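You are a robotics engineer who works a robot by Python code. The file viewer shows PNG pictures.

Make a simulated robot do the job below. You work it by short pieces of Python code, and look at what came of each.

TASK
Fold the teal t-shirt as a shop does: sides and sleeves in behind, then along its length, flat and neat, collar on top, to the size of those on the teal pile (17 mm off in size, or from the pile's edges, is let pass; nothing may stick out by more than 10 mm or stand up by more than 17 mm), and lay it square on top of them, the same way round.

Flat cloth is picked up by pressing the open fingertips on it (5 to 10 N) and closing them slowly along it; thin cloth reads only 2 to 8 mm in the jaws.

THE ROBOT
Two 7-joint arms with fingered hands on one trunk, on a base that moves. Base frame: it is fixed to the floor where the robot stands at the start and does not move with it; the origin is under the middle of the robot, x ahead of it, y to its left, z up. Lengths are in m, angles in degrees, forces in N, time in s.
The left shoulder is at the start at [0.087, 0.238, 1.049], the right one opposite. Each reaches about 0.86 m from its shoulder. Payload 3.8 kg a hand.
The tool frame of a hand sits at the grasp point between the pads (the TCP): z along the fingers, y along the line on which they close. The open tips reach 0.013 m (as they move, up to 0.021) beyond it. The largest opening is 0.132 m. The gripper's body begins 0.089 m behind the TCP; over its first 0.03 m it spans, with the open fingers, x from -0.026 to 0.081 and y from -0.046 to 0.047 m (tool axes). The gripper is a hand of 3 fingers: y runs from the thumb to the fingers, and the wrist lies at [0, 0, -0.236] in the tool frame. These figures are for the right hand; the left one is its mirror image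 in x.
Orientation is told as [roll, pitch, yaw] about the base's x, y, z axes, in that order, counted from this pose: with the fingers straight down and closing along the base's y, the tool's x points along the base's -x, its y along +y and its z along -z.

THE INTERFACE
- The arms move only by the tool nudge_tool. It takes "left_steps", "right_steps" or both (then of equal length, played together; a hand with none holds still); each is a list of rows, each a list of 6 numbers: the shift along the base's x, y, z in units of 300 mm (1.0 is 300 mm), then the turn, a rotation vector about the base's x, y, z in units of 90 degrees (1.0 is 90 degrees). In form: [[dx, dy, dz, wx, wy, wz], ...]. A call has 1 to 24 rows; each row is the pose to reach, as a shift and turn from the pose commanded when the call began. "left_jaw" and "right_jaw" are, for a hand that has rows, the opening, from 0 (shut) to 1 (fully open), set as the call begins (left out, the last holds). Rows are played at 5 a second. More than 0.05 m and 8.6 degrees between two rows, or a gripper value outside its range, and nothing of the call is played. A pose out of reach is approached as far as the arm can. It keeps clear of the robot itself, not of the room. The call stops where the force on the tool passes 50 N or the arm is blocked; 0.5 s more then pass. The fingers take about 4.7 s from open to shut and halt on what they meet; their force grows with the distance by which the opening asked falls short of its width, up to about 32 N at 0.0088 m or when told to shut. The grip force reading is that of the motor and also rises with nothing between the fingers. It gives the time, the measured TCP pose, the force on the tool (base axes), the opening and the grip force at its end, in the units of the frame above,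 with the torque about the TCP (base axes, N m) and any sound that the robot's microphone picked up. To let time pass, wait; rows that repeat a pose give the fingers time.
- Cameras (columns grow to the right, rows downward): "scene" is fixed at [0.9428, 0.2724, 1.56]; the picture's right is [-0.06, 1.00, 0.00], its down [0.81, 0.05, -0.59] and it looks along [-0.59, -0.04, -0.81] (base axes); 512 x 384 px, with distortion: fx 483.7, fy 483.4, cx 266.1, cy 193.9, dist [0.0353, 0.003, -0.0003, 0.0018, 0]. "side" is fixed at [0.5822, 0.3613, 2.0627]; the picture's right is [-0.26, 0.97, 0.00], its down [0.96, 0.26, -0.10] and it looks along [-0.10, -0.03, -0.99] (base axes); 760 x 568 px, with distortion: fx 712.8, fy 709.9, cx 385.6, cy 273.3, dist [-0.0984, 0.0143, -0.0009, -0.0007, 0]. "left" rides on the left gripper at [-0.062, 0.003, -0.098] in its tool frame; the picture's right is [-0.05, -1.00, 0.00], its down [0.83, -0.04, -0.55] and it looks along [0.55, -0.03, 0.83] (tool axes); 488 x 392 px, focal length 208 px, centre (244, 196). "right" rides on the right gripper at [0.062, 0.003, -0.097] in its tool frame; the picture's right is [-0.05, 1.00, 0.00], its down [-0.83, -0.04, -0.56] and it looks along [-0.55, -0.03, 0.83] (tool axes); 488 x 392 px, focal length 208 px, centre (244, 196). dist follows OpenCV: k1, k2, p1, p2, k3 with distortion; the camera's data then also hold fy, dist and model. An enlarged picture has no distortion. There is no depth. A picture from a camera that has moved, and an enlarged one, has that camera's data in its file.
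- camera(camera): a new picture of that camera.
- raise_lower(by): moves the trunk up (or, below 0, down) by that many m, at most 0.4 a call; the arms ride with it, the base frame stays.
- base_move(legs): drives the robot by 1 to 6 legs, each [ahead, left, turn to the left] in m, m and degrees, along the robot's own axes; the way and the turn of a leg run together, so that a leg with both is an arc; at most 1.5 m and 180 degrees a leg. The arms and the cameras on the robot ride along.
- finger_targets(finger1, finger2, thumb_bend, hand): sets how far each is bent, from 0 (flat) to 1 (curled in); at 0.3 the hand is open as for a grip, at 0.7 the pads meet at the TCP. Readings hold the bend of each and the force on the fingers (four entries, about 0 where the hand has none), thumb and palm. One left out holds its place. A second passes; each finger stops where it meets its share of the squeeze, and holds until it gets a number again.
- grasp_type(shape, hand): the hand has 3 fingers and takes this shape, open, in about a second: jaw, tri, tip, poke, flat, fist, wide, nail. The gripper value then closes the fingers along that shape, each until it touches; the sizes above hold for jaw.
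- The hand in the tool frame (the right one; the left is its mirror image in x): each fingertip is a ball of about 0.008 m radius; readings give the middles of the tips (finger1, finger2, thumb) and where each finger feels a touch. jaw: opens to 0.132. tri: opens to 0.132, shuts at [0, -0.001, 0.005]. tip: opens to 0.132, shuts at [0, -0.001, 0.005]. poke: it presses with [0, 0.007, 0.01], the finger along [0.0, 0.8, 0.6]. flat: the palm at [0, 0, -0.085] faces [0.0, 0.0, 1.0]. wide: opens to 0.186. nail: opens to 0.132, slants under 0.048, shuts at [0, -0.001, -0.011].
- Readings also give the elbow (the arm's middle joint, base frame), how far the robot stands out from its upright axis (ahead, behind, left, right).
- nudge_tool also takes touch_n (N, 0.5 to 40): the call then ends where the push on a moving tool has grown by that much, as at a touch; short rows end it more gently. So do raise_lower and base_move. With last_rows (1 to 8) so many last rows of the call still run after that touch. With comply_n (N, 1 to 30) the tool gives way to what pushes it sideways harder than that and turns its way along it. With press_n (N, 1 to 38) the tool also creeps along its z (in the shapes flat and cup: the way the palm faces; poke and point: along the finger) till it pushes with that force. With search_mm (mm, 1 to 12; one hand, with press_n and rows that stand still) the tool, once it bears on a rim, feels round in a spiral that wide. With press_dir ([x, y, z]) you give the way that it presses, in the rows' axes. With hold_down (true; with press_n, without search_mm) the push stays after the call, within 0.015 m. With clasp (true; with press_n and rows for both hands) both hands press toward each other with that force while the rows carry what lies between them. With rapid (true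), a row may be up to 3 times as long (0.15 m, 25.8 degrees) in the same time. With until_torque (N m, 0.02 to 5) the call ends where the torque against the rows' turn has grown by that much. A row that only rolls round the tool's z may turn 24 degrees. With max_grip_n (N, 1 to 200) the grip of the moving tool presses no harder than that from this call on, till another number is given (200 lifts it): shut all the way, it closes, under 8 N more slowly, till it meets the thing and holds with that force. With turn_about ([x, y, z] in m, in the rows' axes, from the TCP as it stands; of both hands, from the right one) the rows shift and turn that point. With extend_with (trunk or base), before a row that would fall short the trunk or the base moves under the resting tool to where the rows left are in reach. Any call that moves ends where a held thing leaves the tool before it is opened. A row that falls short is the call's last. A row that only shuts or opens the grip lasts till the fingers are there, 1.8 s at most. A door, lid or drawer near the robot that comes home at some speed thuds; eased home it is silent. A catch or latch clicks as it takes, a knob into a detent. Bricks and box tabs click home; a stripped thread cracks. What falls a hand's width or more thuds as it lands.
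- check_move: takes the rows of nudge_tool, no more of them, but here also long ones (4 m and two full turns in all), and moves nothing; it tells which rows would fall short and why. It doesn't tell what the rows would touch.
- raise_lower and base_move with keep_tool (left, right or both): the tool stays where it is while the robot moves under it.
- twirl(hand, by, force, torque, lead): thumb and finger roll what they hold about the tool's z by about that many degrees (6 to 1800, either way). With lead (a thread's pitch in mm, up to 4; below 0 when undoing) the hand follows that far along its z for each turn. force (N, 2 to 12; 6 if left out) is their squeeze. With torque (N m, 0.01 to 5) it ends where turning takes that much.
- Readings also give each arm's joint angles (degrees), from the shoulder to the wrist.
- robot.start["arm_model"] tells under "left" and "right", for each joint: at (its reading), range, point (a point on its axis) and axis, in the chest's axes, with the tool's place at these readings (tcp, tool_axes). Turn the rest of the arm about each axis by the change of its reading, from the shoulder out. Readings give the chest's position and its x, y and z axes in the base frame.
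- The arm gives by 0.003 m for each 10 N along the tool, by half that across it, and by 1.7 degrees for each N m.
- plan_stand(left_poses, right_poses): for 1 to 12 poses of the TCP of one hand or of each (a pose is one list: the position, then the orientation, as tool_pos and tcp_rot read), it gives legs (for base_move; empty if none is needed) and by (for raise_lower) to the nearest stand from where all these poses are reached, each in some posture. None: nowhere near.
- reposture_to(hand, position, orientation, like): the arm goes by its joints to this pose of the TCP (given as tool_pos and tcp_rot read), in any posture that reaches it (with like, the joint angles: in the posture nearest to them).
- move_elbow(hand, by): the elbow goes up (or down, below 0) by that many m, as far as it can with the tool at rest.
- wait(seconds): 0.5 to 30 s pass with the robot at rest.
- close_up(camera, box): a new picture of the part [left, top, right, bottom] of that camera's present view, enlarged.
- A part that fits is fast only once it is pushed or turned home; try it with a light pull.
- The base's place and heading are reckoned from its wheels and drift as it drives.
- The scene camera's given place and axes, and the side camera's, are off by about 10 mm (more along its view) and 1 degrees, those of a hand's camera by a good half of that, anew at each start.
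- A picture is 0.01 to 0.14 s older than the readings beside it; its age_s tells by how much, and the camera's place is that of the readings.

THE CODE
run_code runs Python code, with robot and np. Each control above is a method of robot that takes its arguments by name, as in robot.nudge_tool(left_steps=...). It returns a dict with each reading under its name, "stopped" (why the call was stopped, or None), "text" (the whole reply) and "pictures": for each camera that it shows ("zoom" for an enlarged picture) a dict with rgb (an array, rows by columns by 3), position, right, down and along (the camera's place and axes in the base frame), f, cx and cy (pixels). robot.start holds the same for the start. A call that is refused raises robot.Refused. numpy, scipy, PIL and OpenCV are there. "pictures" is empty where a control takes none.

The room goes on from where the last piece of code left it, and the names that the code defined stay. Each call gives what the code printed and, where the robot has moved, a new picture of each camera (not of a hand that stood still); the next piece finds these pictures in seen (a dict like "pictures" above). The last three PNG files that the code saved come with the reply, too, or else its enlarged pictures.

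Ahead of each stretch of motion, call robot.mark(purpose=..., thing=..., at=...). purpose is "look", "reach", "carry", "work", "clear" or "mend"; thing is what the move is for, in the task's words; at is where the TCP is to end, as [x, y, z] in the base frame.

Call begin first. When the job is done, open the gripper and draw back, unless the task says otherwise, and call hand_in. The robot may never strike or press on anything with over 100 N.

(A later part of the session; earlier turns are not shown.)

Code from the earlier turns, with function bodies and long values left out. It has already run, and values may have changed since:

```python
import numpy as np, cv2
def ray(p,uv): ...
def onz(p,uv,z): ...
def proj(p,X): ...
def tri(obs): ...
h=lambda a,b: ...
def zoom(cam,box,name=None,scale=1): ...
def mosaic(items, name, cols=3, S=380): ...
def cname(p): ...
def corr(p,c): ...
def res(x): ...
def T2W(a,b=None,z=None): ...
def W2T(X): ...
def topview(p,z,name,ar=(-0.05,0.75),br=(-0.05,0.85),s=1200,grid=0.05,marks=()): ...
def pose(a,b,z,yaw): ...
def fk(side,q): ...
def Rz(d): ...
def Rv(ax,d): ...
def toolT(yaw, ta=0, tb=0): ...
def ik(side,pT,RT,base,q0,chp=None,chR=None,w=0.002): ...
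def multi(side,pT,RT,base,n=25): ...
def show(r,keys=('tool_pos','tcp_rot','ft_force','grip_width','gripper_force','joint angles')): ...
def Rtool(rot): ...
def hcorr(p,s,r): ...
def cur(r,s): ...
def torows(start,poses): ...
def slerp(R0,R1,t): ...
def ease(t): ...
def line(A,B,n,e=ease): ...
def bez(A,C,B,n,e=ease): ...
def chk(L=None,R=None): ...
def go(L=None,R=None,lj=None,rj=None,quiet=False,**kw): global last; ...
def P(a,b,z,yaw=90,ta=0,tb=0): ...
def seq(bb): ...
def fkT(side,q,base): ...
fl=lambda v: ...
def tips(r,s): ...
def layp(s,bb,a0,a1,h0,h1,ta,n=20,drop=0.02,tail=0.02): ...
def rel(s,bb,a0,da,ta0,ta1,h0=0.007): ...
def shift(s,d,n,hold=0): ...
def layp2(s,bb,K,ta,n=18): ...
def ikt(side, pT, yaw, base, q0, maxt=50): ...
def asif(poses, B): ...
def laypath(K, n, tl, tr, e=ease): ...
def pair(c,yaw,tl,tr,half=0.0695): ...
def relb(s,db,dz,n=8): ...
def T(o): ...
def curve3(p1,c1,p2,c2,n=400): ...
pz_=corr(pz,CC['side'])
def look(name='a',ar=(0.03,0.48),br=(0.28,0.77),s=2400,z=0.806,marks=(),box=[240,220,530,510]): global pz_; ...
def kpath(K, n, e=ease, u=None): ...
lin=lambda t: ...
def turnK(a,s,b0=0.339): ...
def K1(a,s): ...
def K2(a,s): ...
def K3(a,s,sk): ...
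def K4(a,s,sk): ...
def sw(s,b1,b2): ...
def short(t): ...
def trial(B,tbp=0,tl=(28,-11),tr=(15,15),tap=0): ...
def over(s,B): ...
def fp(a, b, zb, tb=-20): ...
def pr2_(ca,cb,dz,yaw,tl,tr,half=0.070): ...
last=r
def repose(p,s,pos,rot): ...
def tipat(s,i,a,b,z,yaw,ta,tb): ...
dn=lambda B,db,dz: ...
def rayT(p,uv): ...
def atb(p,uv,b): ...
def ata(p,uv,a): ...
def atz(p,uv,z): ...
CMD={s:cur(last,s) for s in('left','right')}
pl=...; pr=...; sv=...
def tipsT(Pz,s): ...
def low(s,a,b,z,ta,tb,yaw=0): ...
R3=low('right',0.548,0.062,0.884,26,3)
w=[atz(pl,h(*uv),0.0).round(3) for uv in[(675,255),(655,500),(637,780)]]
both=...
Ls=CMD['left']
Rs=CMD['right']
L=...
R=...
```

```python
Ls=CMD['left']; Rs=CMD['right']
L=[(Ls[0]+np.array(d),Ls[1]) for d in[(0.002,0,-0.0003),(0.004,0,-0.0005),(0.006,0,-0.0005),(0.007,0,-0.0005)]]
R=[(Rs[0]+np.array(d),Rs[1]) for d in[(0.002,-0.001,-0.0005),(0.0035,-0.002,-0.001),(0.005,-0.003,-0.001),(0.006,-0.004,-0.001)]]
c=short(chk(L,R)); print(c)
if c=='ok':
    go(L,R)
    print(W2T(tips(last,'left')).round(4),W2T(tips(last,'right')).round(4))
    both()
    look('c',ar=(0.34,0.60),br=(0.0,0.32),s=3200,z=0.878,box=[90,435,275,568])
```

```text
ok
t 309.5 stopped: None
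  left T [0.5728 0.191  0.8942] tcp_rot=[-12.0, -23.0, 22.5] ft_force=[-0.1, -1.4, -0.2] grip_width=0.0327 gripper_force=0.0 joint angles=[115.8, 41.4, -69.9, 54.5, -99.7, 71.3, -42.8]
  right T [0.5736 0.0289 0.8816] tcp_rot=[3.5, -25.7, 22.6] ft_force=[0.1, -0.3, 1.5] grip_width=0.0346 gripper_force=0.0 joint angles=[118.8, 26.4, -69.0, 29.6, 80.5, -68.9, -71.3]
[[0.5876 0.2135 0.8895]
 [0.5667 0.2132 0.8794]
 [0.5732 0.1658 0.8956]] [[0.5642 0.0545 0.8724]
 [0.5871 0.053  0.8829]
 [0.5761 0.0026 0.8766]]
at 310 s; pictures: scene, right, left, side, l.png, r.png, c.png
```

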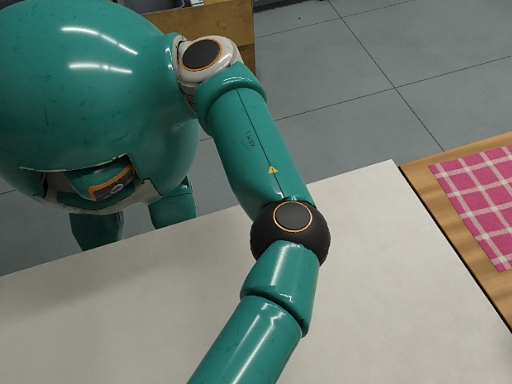

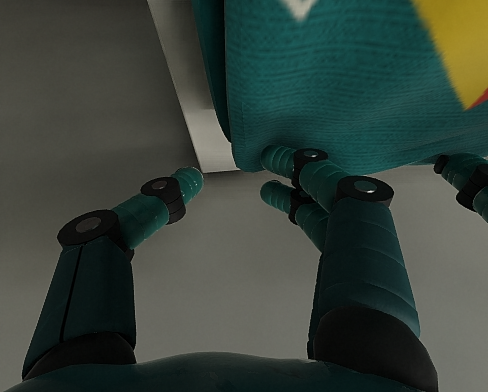

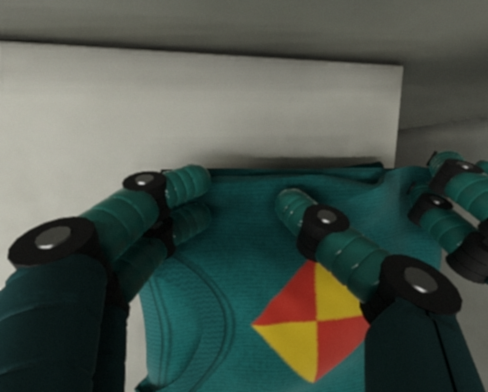

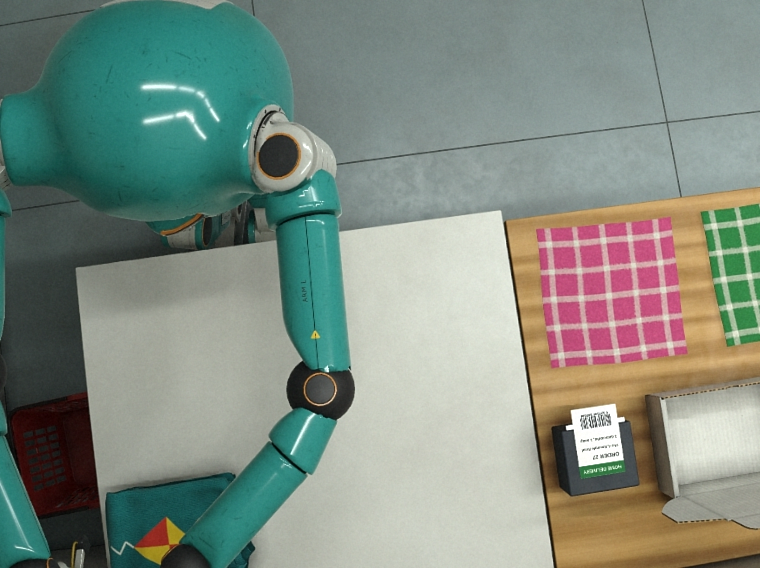

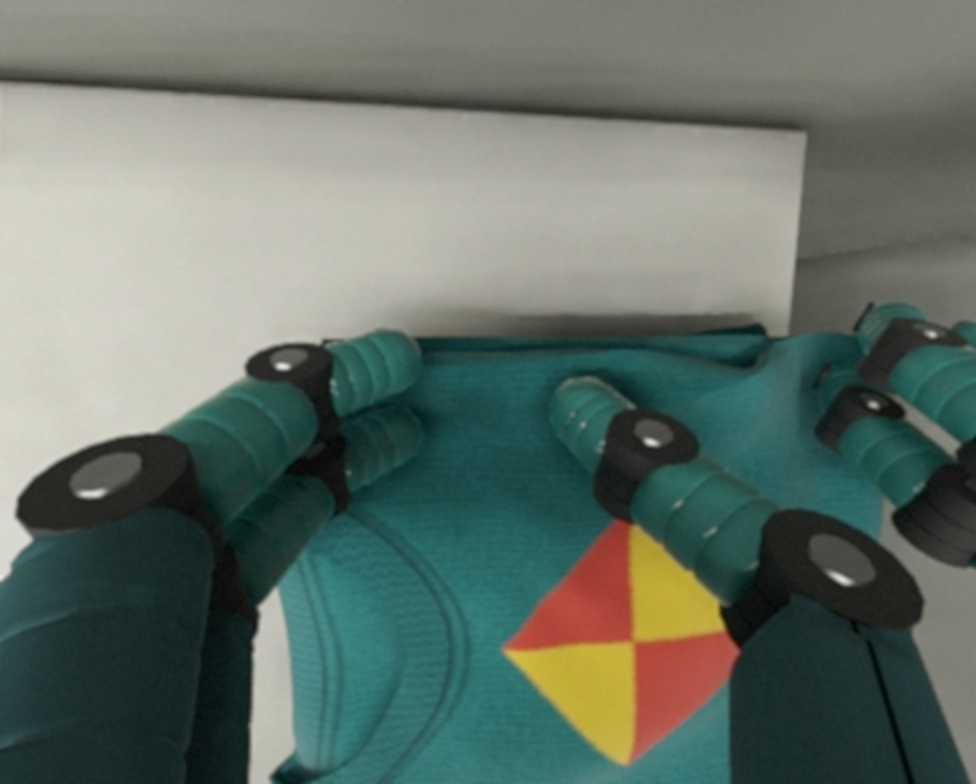

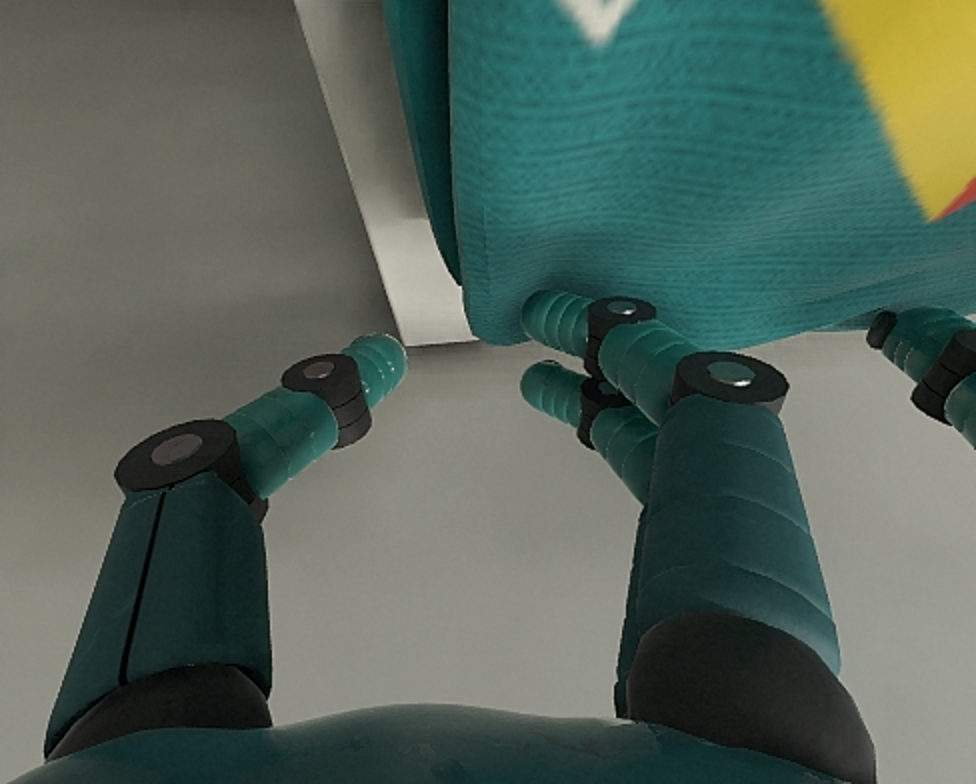

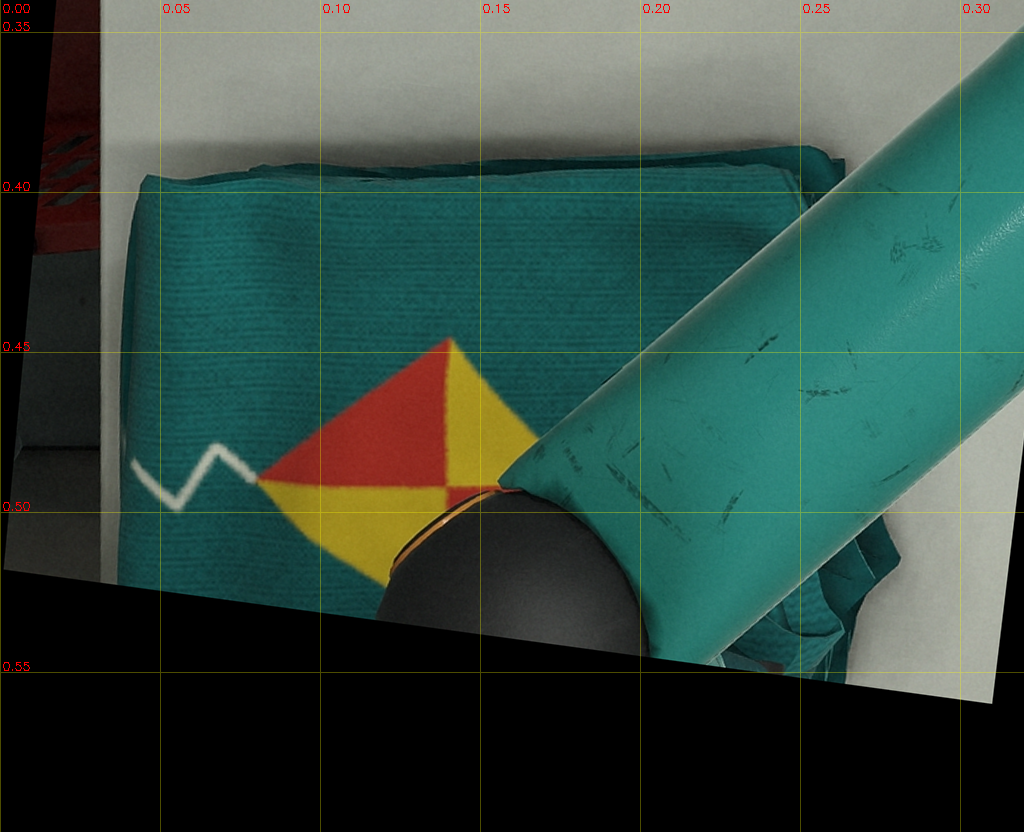

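```python
Rs=CMD['right']
R=[(Rs[0]+np.array(d),Rs[1]) for d in[(0,0,-0.002),(0,0,-0.004),(0,0,-0.0045),(0,0,-0.0045)]]
robot.mark(purpose='work',thing='fold corner of the teal t-shirt',at=[float(x) for x in T2W(R[-1][0])])
go(None,R)
print(last['right_finger forces'])
Rs=CMD['right']
Rup=(Rs[0]+np.array([-0.03,0.0,0.07]),toolT(0,22,3))
R=kpath([Rs,(Rs[0]+[0,0,0.015],Rs[1]),(Rs[0]+[-0.006,0,0.04],Rs[1]),Rup],10,u=[0,0.35,0.65,1])
print(short(chk(None,R)))
robot.mark(purpose='clear',thing='teal t-shirt',at=[float(x) for x in T2W(Rup[0])])
go(None,R)
both()
look('c',ar=(0.34,0.60),br=(0.0,0.32),s=3200,z=0.878,box=[90,435,275,568])
```

```text
t 310.8 stopped: None
  left T [0.5727 0.1915 0.8941] tcp_rot=[-12.0, -23.1, 22.5] ft_force=[0.1, -1.1, -0.6] grip_width=0.0331 gripper_force=0.1 joint angles=[115.8, 41.5, -69.9, 54.5, -99.7, 71.2, -42.8]
  right T [0.574  0.0301 0.8795] tcp_rot=[3.7, -25.8, 22.6] ft_force=[-0.5, -0.1, 5.1] grip_width=0.0346 gripper_force=0.0 joint angles=[118.6, 26.3, -68.9, 29.7, 80.5, -68.6, -71.2]
[0.1, 0.1, 0.0, 0.1, 0.0, 0.0]
ok
t 313.3 stopped: None
  left T [0.5731 0.1913 0.8939] tcp_rot=[-11.9, -23.1, 22.5] ft_force=[0.0, -1.0, -0.2] grip_width=0.0327 gripper_force=0.2 joint angles=[115.8, 41.5, -69.9, 54.6, -99.7, 71.3, -42.8]
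  right T [0.5439 0.0289 0.9462] tcp_rot=[3.4, -22.0, 22.5] ft_force=[0.6, -0.2, 0.4] grip_width=0.0334 gripper_force=0.0 joint angles=[123.4, 31.3, -66.7, 37.3, 81.4, -79.8, -67.5]
at 313 s; pictures: scene, right, side, l.png, r.png, c.png
```

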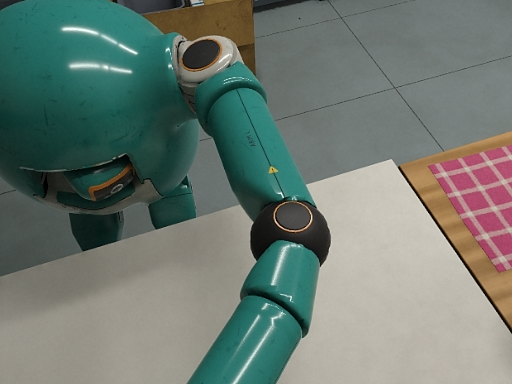

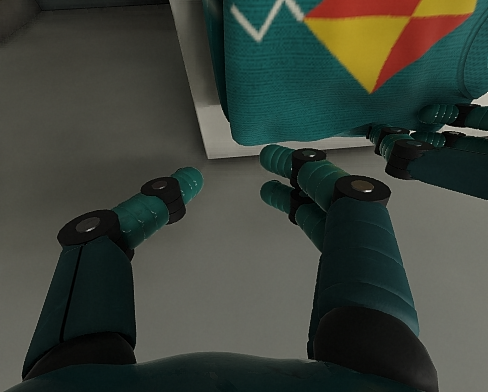

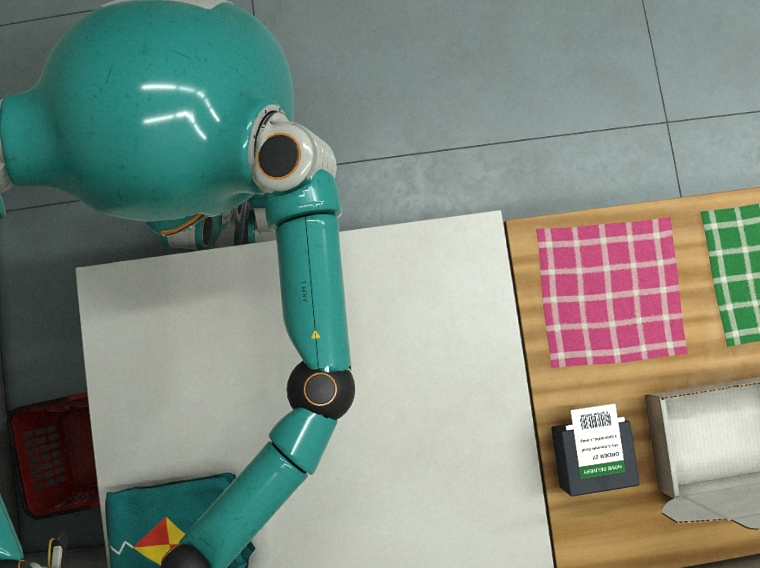

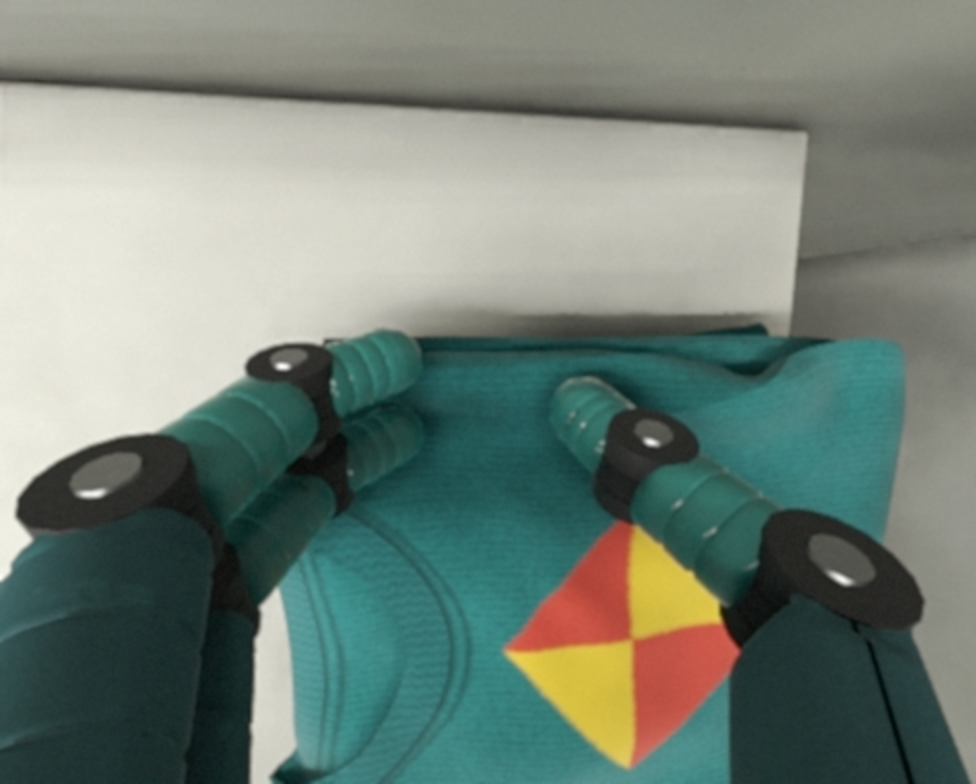

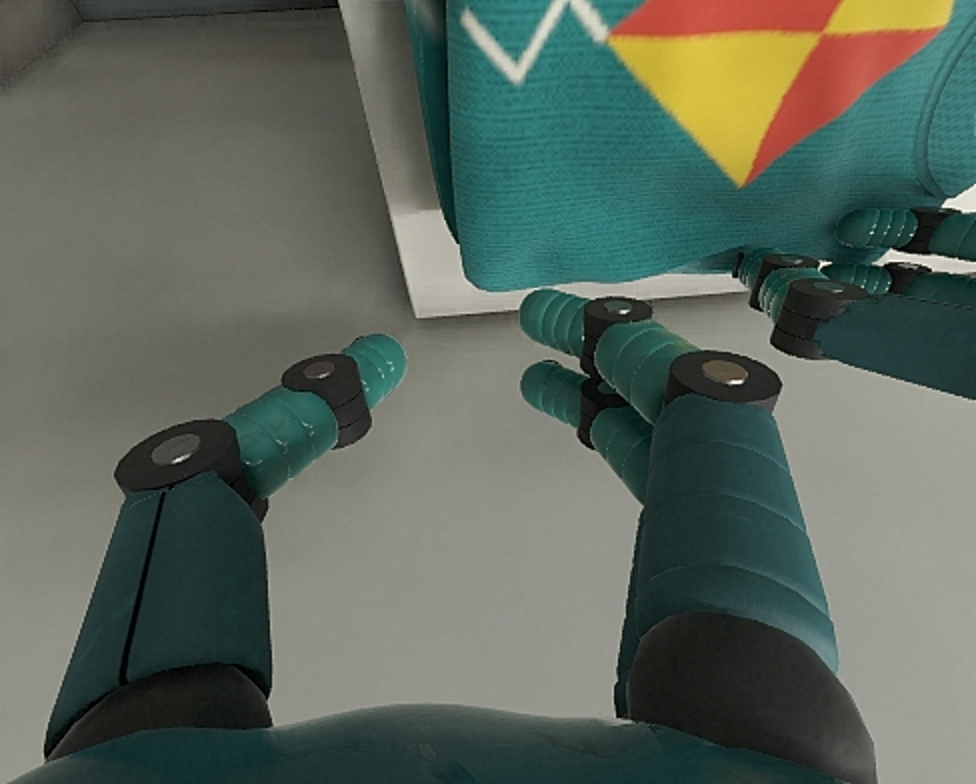

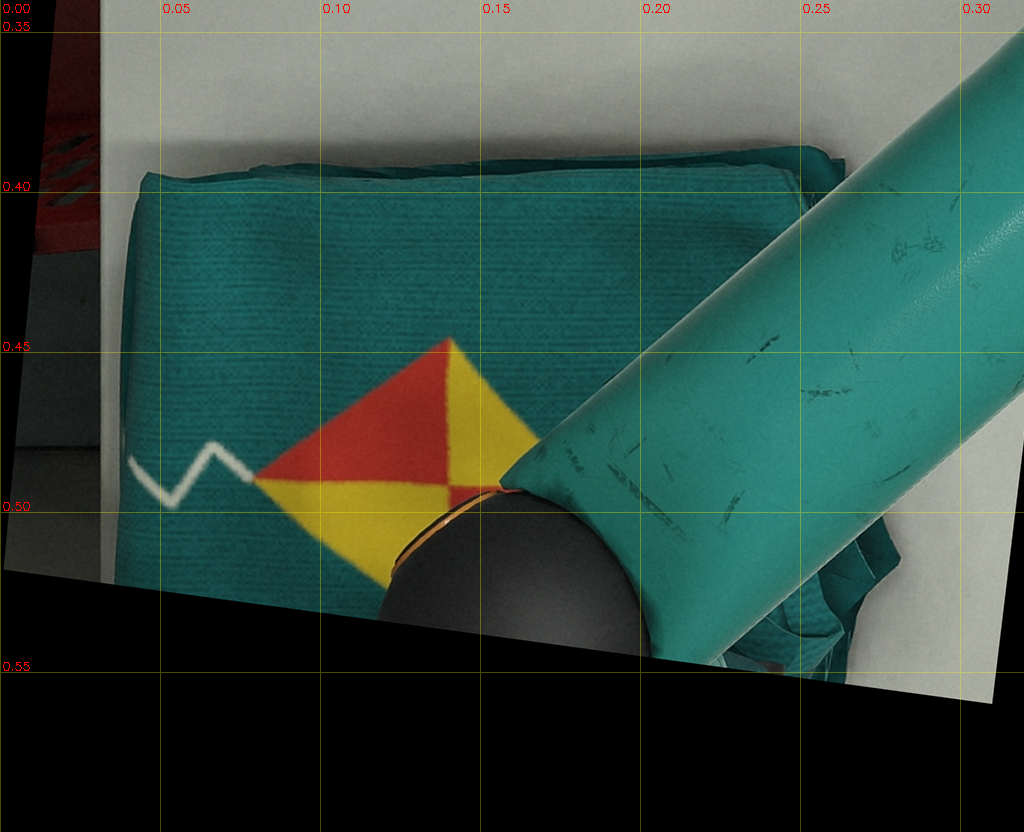

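```python
zl=hcorr(zoom('left',[320,140,470,260]),'left',last); zr=hcorr(zoom('right',[205,10,385,160]),'right',last)
sv(zl,'zl'); sv(zr,'zr')
print(W2T(pl['position']),W2T(pr['position']))
print('corner',T([(pl,h(897,347)),(pr,h(475,287))]))
print('kite centre',T([(pl,h(632,638)),(pr,h(822,33))]))
for uv in[(475,287),(500,292),(560,287),(620,285),(680,272)]: print(uv,[ata(pr,h(*uv),a).round(3) for a in(0.57,0.58,0.59)])
for uv in[(903,360),(890,480),(883,535),(850,341),(810,347),(765,376)]: print(uv,[atz(pl,h(*uv),z).round(3) for z in(0.875,0.885,0.895)])
```

```text
[0.597  0.2078 0.9927] [0.4447 0.0312 1.0249]
corner (array([0.5778, 0.0339, 0.8758]), [0.0025, 0.0025])
kite centre (array([0.4868, 0.1381, 0.883 ]), [0.0002, 0.0002])
(475, 287) [array([0.57 , 0.035, 0.881]), array([0.58 , 0.035, 0.87 ]), array([0.59 , 0.035, 0.859])]
(500, 292) [array([0.57 , 0.045, 0.886]), array([0.58 , 0.047, 0.875]), array([0.59 , 0.048, 0.864])]
(560, 287) [array([0.57 , 0.072, 0.886]), array([0.58 , 0.075, 0.875]), array([0.59 , 0.079, 0.864])]
(620, 285) [array([0.57 , 0.098, 0.888]), array([0.58 , 0.104, 0.877]), array([0.59 , 0.109, 0.866])]
(680, 272) [array([0.57 , 0.127, 0.883]), array([0.58 , 0.135, 0.872]), array([0.59 , 0.142, 0.86 ])]
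(903, 360) [array([0.574, 0.025, 0.875]), array([0.576, 0.041, 0.885]), array([0.578, 0.056, 0.895])]
(890, 480) [array([0.526, 0.022, 0.875]), array([0.532, 0.038, 0.885]), array([0.538, 0.054, 0.895])]
(883, 535) [array([0.503, 0.021, 0.875]), array([0.511, 0.037, 0.885]), array([0.519, 0.053, 0.895])]
(850, 341) [array([0.582, 0.051, 0.875]), array([0.584, 0.065, 0.885]), array([0.585, 0.078, 0.895])]
(810, 347) [array([0.581, 0.069, 0.875]), array([0.582, 0.08 , 0.885]), array([0.584, 0.092, 0.895])]
(765, 376) [array([0.572, 0.086, 0.875]), array([0.574, 0.096, 0.885]), array([0.576, 0.107, 0.895])]
at 313 s; pictures: zl.png, zr.png
```

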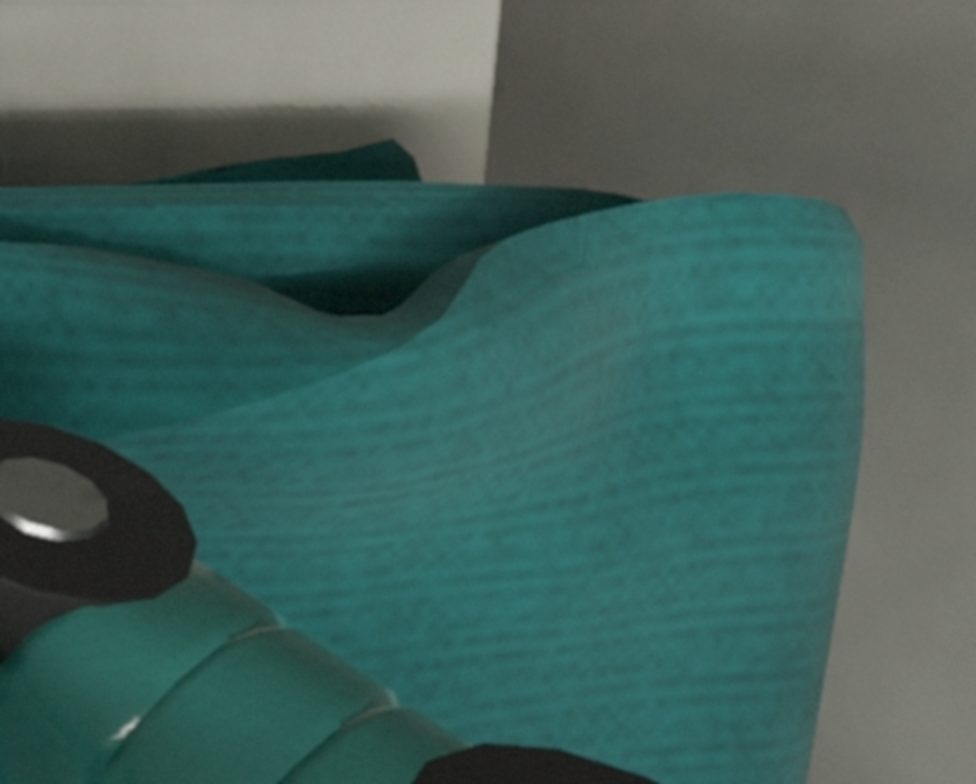

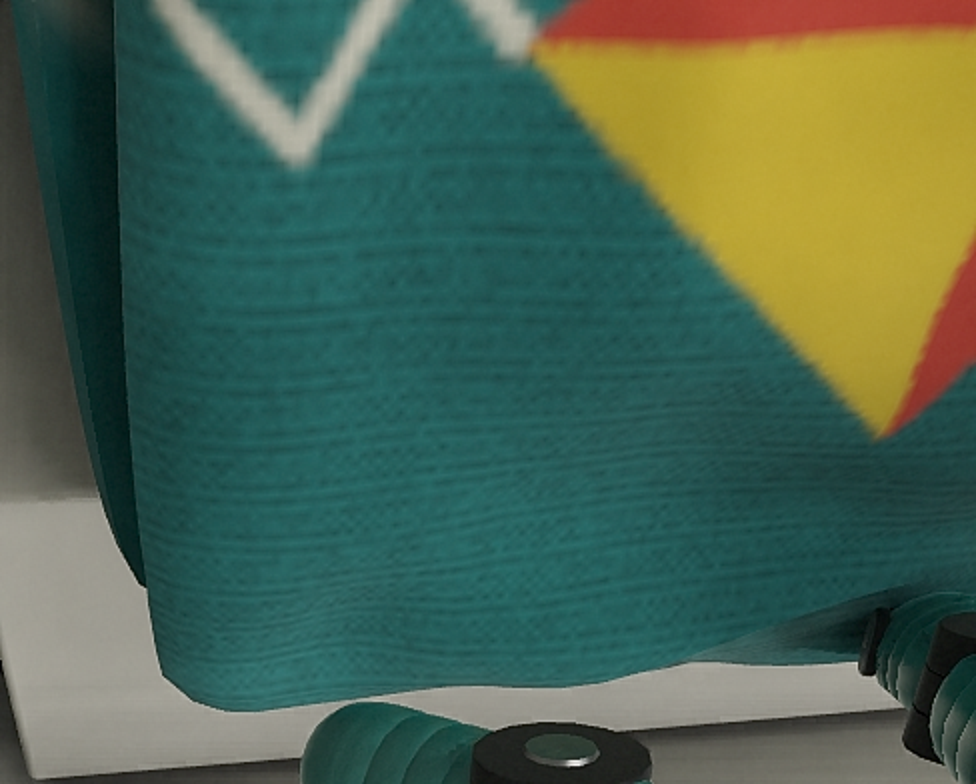

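```python
Ls=CMD['left']; Rs=CMD['right']
Le=P(0.545,0.235,0.985,0,16,-10); Re=P(0.375,0.115,0.965,0,10,5)
L=kpath([Ls,(Ls[0]+[0,0,0.015],Ls[1]),(Ls[0]+[-0.004,0.008,0.045],Ls[1]),Le],12,u=[0,0.3,0.6,1])
R=line(Rs,Re,12)
c=short(chk(L,R)); print(c)
if c=='ok':
    robot.mark(purpose='clear',thing='teal t-shirt',at=[float(x) for x in T2W(Le[0])])
    go(L,R)
    both()
    zr=hcorr(zoom('right',[120,85,370,285]),'right',last); sv(zr,'zr')
    print(W2T(pl['position']),W2T(pr['position']))
```

```text
ok
t 316.2 stopped: None
  left T [0.5451 0.2338 0.985 ] tcp_rot=[-9.6, -16.1, 22.7] ft_force=[0.4, -0.6, -1.5] grip_width=0.0331 gripper_force=0.1 joint angles=[123.9, 45.9, -67.5, 52.7, -92.5, 87.1, -46.3]
  right T [0.3753 0.1141 0.9651] tcp_rot=[5.3, -10.2, 22.4] ft_force=[0.3, -0.3, 0.5] grip_width=0.0334 gripper_force=0.1 joint angles=[123.2, 43.6, -65.6, 82.5, 92.5, -93.4, -33.1]
[0.5807 0.2472 1.0807] [0.2939 0.113  1.0623]
at 316 s; pictures: scene, right, left, side, l.png, r.png, zr.png
```

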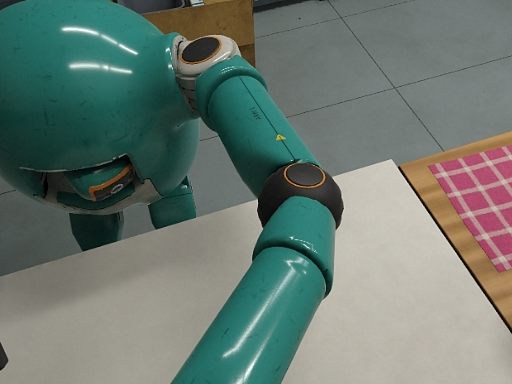

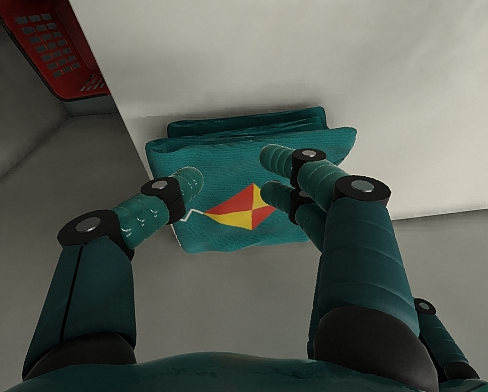

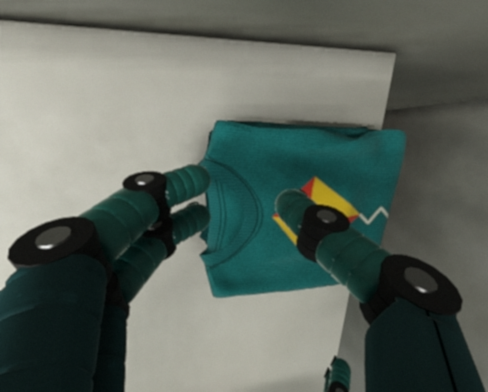

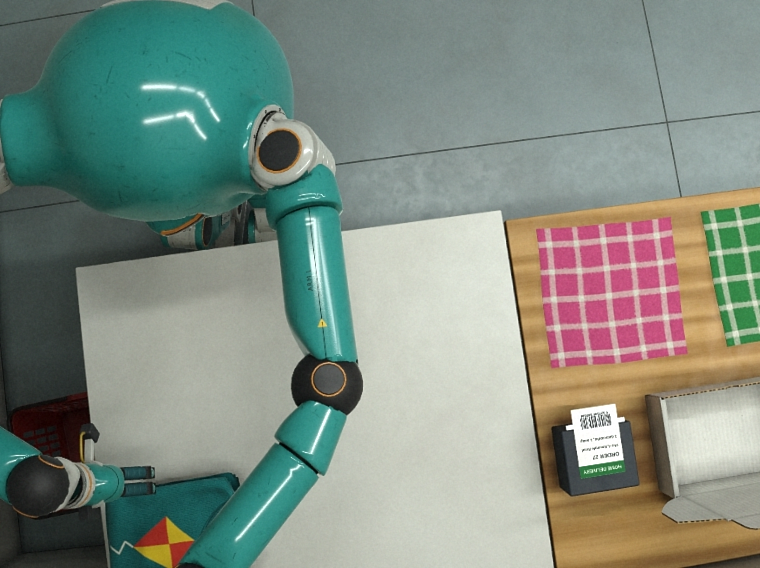

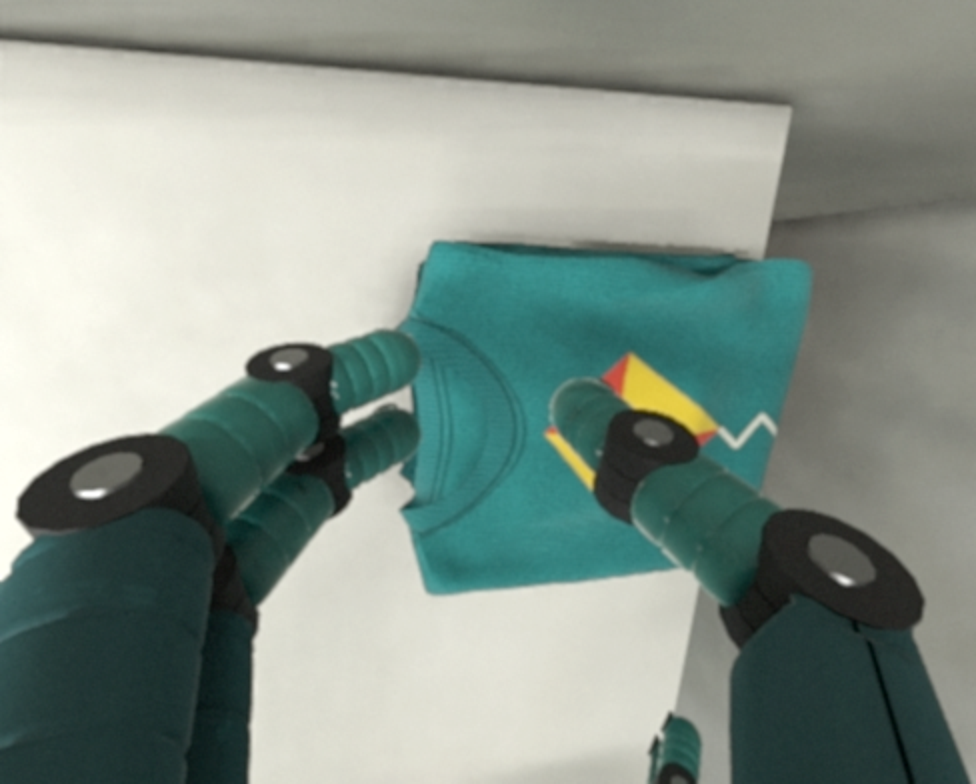

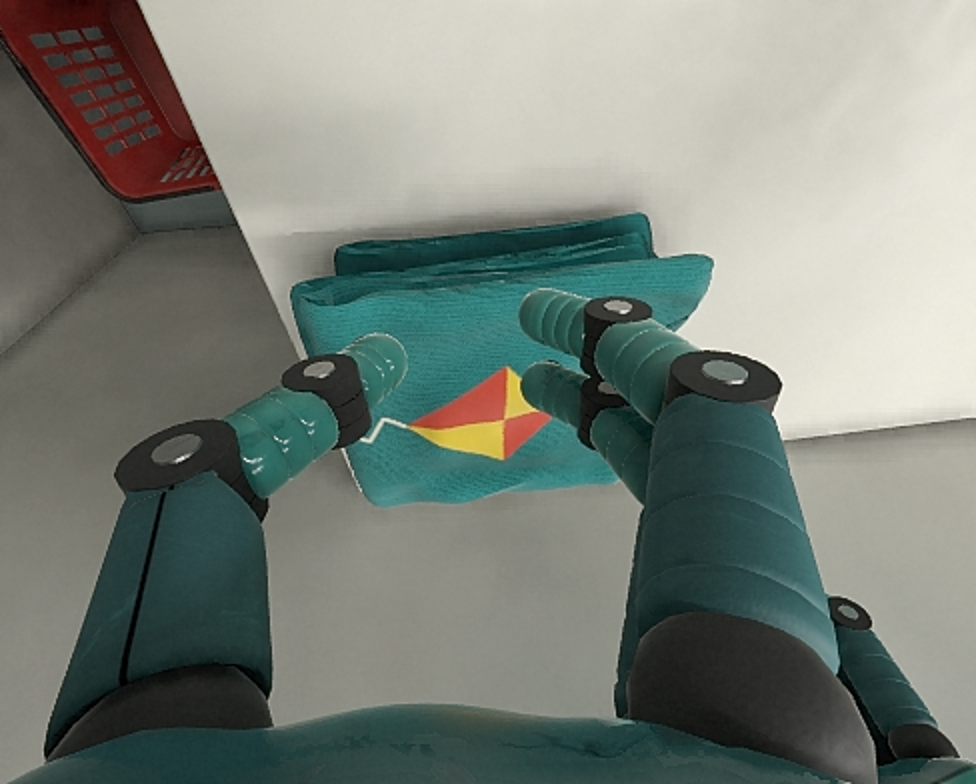

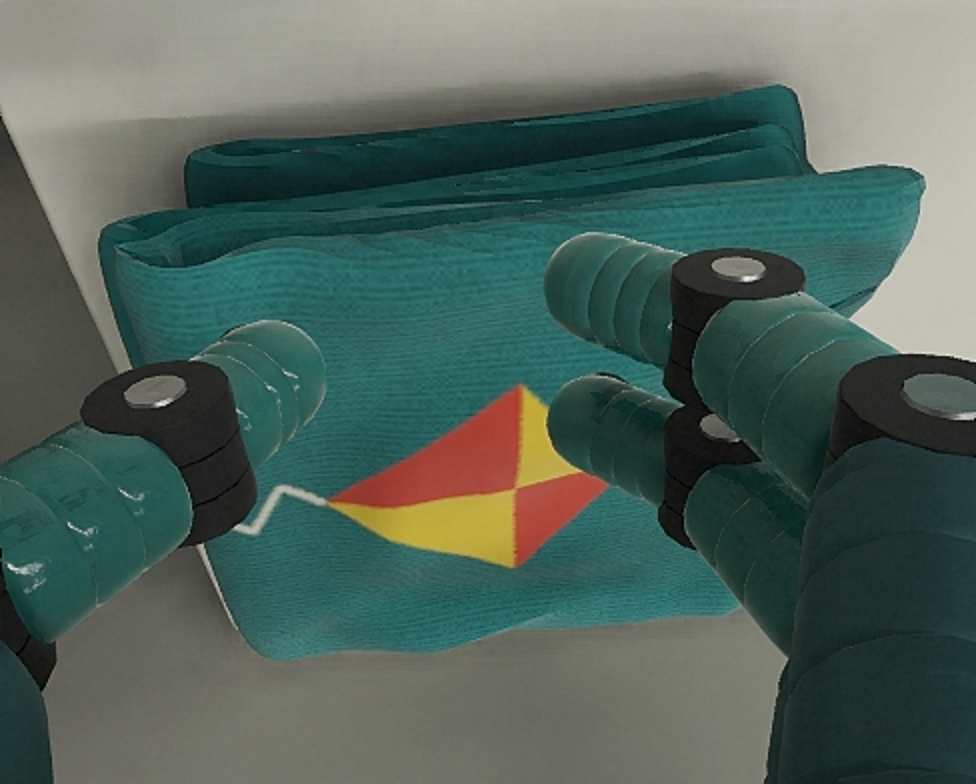

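```python
zl=hcorr(zoom('left',[185,110,415,305]),'left',last); sv(zl,'zl')
look('c',ar=(0.34,0.60),br=(0.0,0.32),s=3200,z=0.878,box=[90,435,275,568])
zr2=hcorr(zoom('right',[135,100,255,175]),'right',last); sv(zr2,'zr2')
```

```text
at 316 s; pictures: zl.png, c.png, zr2.png
```

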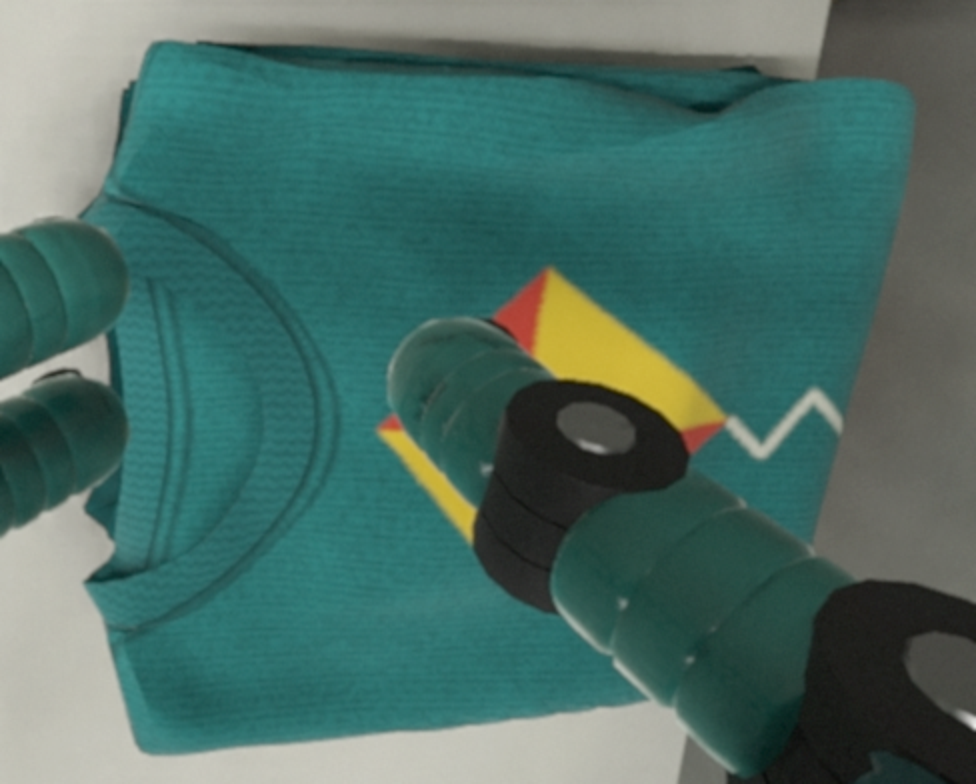

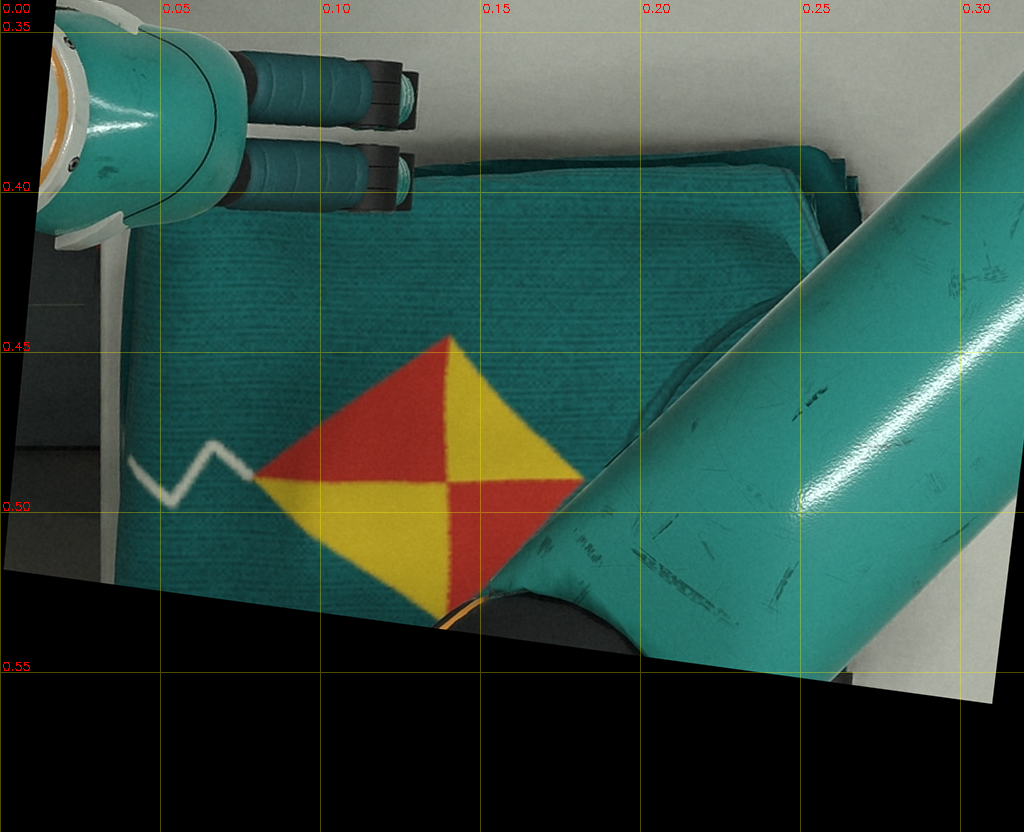

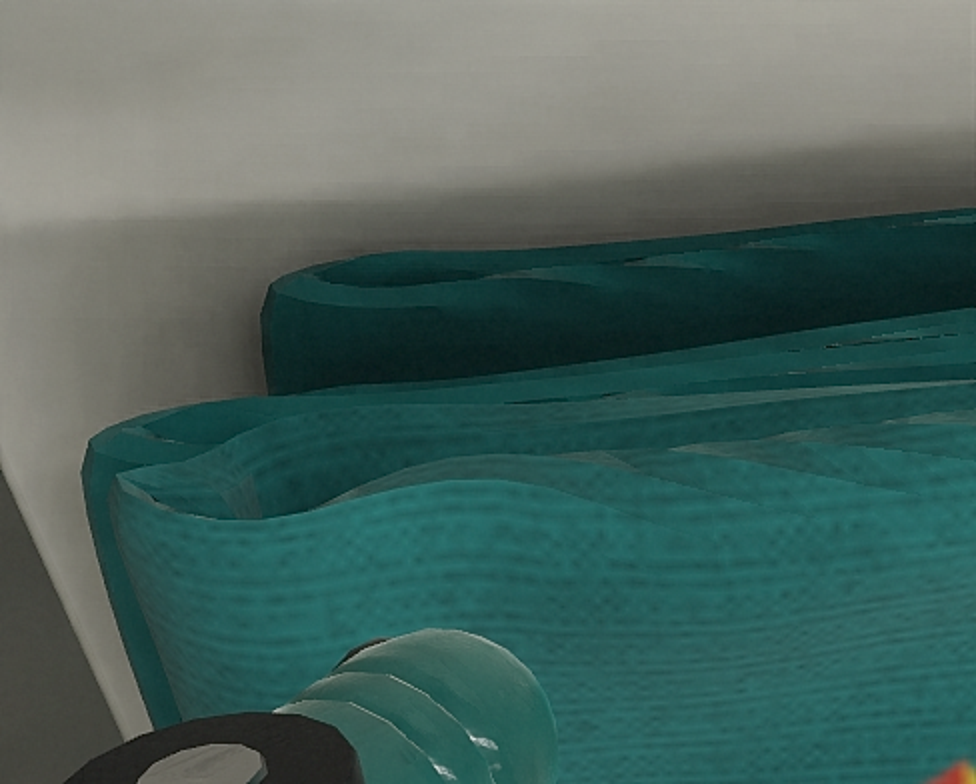

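```python
def sidepx(a,b,z=0.878):
    X=T2W(np.array([a,b,z])); D=X-pz_['position']; zc=D@pz_['along']; return (D@pz_['right']/zc*pz_['f']+pz_['cx'],D@pz_['down']/zc*pz_.get('fy',pz_['f'])+pz_['cy'])
cp=lambda x,y: sidepx(0.34+y/3200,x/3200)
def tt(n,o):
    X,e=T(o); print(n,X.round(4),e)
tt('kite bottom',[(zl,h(728,420)),(zr,h(327,502)),(pz_,cp(252,477))])
tt('kite far',[(zl,h(550,266)),(zr,h(513,568))])
tt('kite top',[(zl,h(378,430)),(pz_,cp(584,479))])
tt('kite near',[(zr,h(521,384)),(pz_,cp(451,336))])
tt('kite centre',[(zr,h(515,488)),(pz_,cp(447,482))])
tt('tail1',[(zl,h(761,455)),(zr,h(283,489))])
tt('tail2',[(zl,h(815,392)),(zr,h(251,532))])
tt('near shoulder',[(zl,h(142,750)),(zr,h(922,178)),(pz_,cp(787,168))])
tt('far shoulder',[(zl,h(152,44)),(zr,h(735,612))])
tt('far fold',[(zl,h(908,88)),(zr,h(262,655))])
print('collar near tip',[atz(zl,h(84,581),z).round(3) for z in(0.875,0.885,0.895)])
print('collar far',[atz(zl,h(80,215),z).round(3) for z in(0.875,0.885,0.895)])
print('far edge silhouette')
for uv in[(280,660),(340,651),(425,652),(500,632),(600,621),(720,614)]: print(uv,[ata(zr,h(*uv),a).round(3) for a in(0.56,0.57,0.58)])
print('near fold loop')
for uv in[(118,478),(250,520),(470,455),(300,398),(90,445)]: print(uv,[ata(zr2,h(*uv),a).round(3) for a in(0.39,0.395,0.40)])
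print('far edges'); 
for uv in[(152,44),(200,42),(300,68),(550,74),(550,62),(720,113),(750,66),(850,80)]: print(uv,atz(zl,h(*uv),0.875).round(3))
```

```text
kite bottom [0.4879 0.0767 0.8828] [0.0021, 0.0019, 0.0036]
kite far [0.5349 0.1348 0.8819] [0.0003, 0.0003]
kite top [0.4898 0.1807 0.8784] [0.0018, 0.0018]
kite near [0.4457 0.1402 0.8817] [0.0023, 0.0023]
kite centre [0.4913 0.1382 0.8806] [0.0025, 0.0025]
tail1 [0.4765 0.0632 0.8853] [0.0002, 0.0002]
tail2 [0.4953 0.0488 0.8848] [0.0001, 0.0001]
near shoulder [0.3935 0.2457 0.8794] [0.0011, 0.0022, 0.0013]
far shoulder [0.5901 0.2334 0.8766] [0.0037, 0.0037]
far fold [0.5798 0.0322 0.8765] [0.0002, 0.0002]
collar near tip [array([0.449, 0.26 , 0.875]), array([0.455, 0.26 , 0.885]), array([0.462, 0.259, 0.895])]
collar far [array([0.55 , 0.255, 0.875]), array([0.551, 0.255, 0.885]), array([0.553, 0.254, 0.895])]
far edge silhouette
(280, 660) [array([0.56 , 0.045, 0.892]), array([0.57 , 0.042, 0.886]), array([0.58, 0.04, 0.88])]
(340, 651) [array([0.56 , 0.067, 0.892]), array([0.57 , 0.065, 0.885]), array([0.58 , 0.064, 0.879])]
(425, 652) [array([0.56 , 0.099, 0.897]), array([0.57 , 0.098, 0.891]), array([0.58 , 0.098, 0.884])]
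(500, 632) [array([0.56 , 0.128, 0.892]), array([0.57 , 0.128, 0.886]), array([0.58 , 0.129, 0.879])]
(600, 621) [array([0.56 , 0.166, 0.893]), array([0.57 , 0.168, 0.887]), array([0.58, 0.17, 0.88])]
(720, 614) [array([0.56 , 0.212, 0.897]), array([0.57 , 0.215, 0.89 ]), array([0.58 , 0.219, 0.884])]
near fold loop
(118, 478) [array([0.39 , 0.042, 0.885]), array([0.395, 0.039, 0.875]), array([0.4  , 0.035, 0.866])]
(250, 520) [array([0.39 , 0.059, 0.896]), array([0.395, 0.056, 0.888]), array([0.4  , 0.053, 0.879])]
(470, 455) [array([0.39 , 0.082, 0.887]), array([0.395, 0.081, 0.878]), array([0.4  , 0.079, 0.869])]
(300, 398) [array([0.39 , 0.061, 0.869]), array([0.395, 0.058, 0.859]), array([0.4  , 0.055, 0.849])]
(90, 445) [array([0.39 , 0.038, 0.876]), array([0.395, 0.034, 0.866]), array([0.4  , 0.03 , 0.857])]
far edges
(152, 44) [0.589 0.237 0.875]
(200, 42) [0.589 0.226 0.875]
(300, 68) [0.584 0.202 0.875]
(550, 74) [0.583 0.137 0.875]
(550, 62) [0.586 0.137 0.875]
(720, 113) [0.573 0.087 0.875]
(750, 66) [0.585 0.081 0.875]
(850, 80) [0.582 0.049 0.875]
at 316 s; pictures: none, as the robot has not moved
```

```python
Le=P(0.27,0.44,1.0,0,8,-4); Re=P(0.22,0.08,1.0,0,8,3)
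L=line(CMD['left'],Le,13); R=line(CMD['right'],Re,13)
c=short(chk(L,R)); print(c)
if c=='ok':
    robot.mark(purpose='clear',thing='teal t-shirt',at=[float(x) for x in T2W(Le[0])])
    go(L,R,lj=0.6,rj=0.6)
    look('c',ar=(0.34,0.60),br=(0.0,0.32),s=3200,z=0.878,box=[90,435,275,568])
    both()
```

```text
ok
t 319.3 stopped: None
  left T [0.2701 0.4395 0.9998] tcp_rot=[-4.1, -8.3, 22.5] ft_force=[0.2, -0.2, -0.5] grip_width=0.0775 gripper_force=0.0 joint angles=[114.1, 100.8, -56.0, 124.9, -68.2, 95.4, -24.9]
  right T [0.22   0.0801 1.0002] tcp_rot=[3.3, -7.9, 22.7] ft_force=[0.1, 0.0, 0.3] grip_width=0.0775 gripper_force=0.1 joint angles=[123.9, 59.4, -58.4, 116.0, 105.5, -99.2, -12.6]
at 319 s; pictures: scene, right, left, side, c.png, l.png, r.png
```

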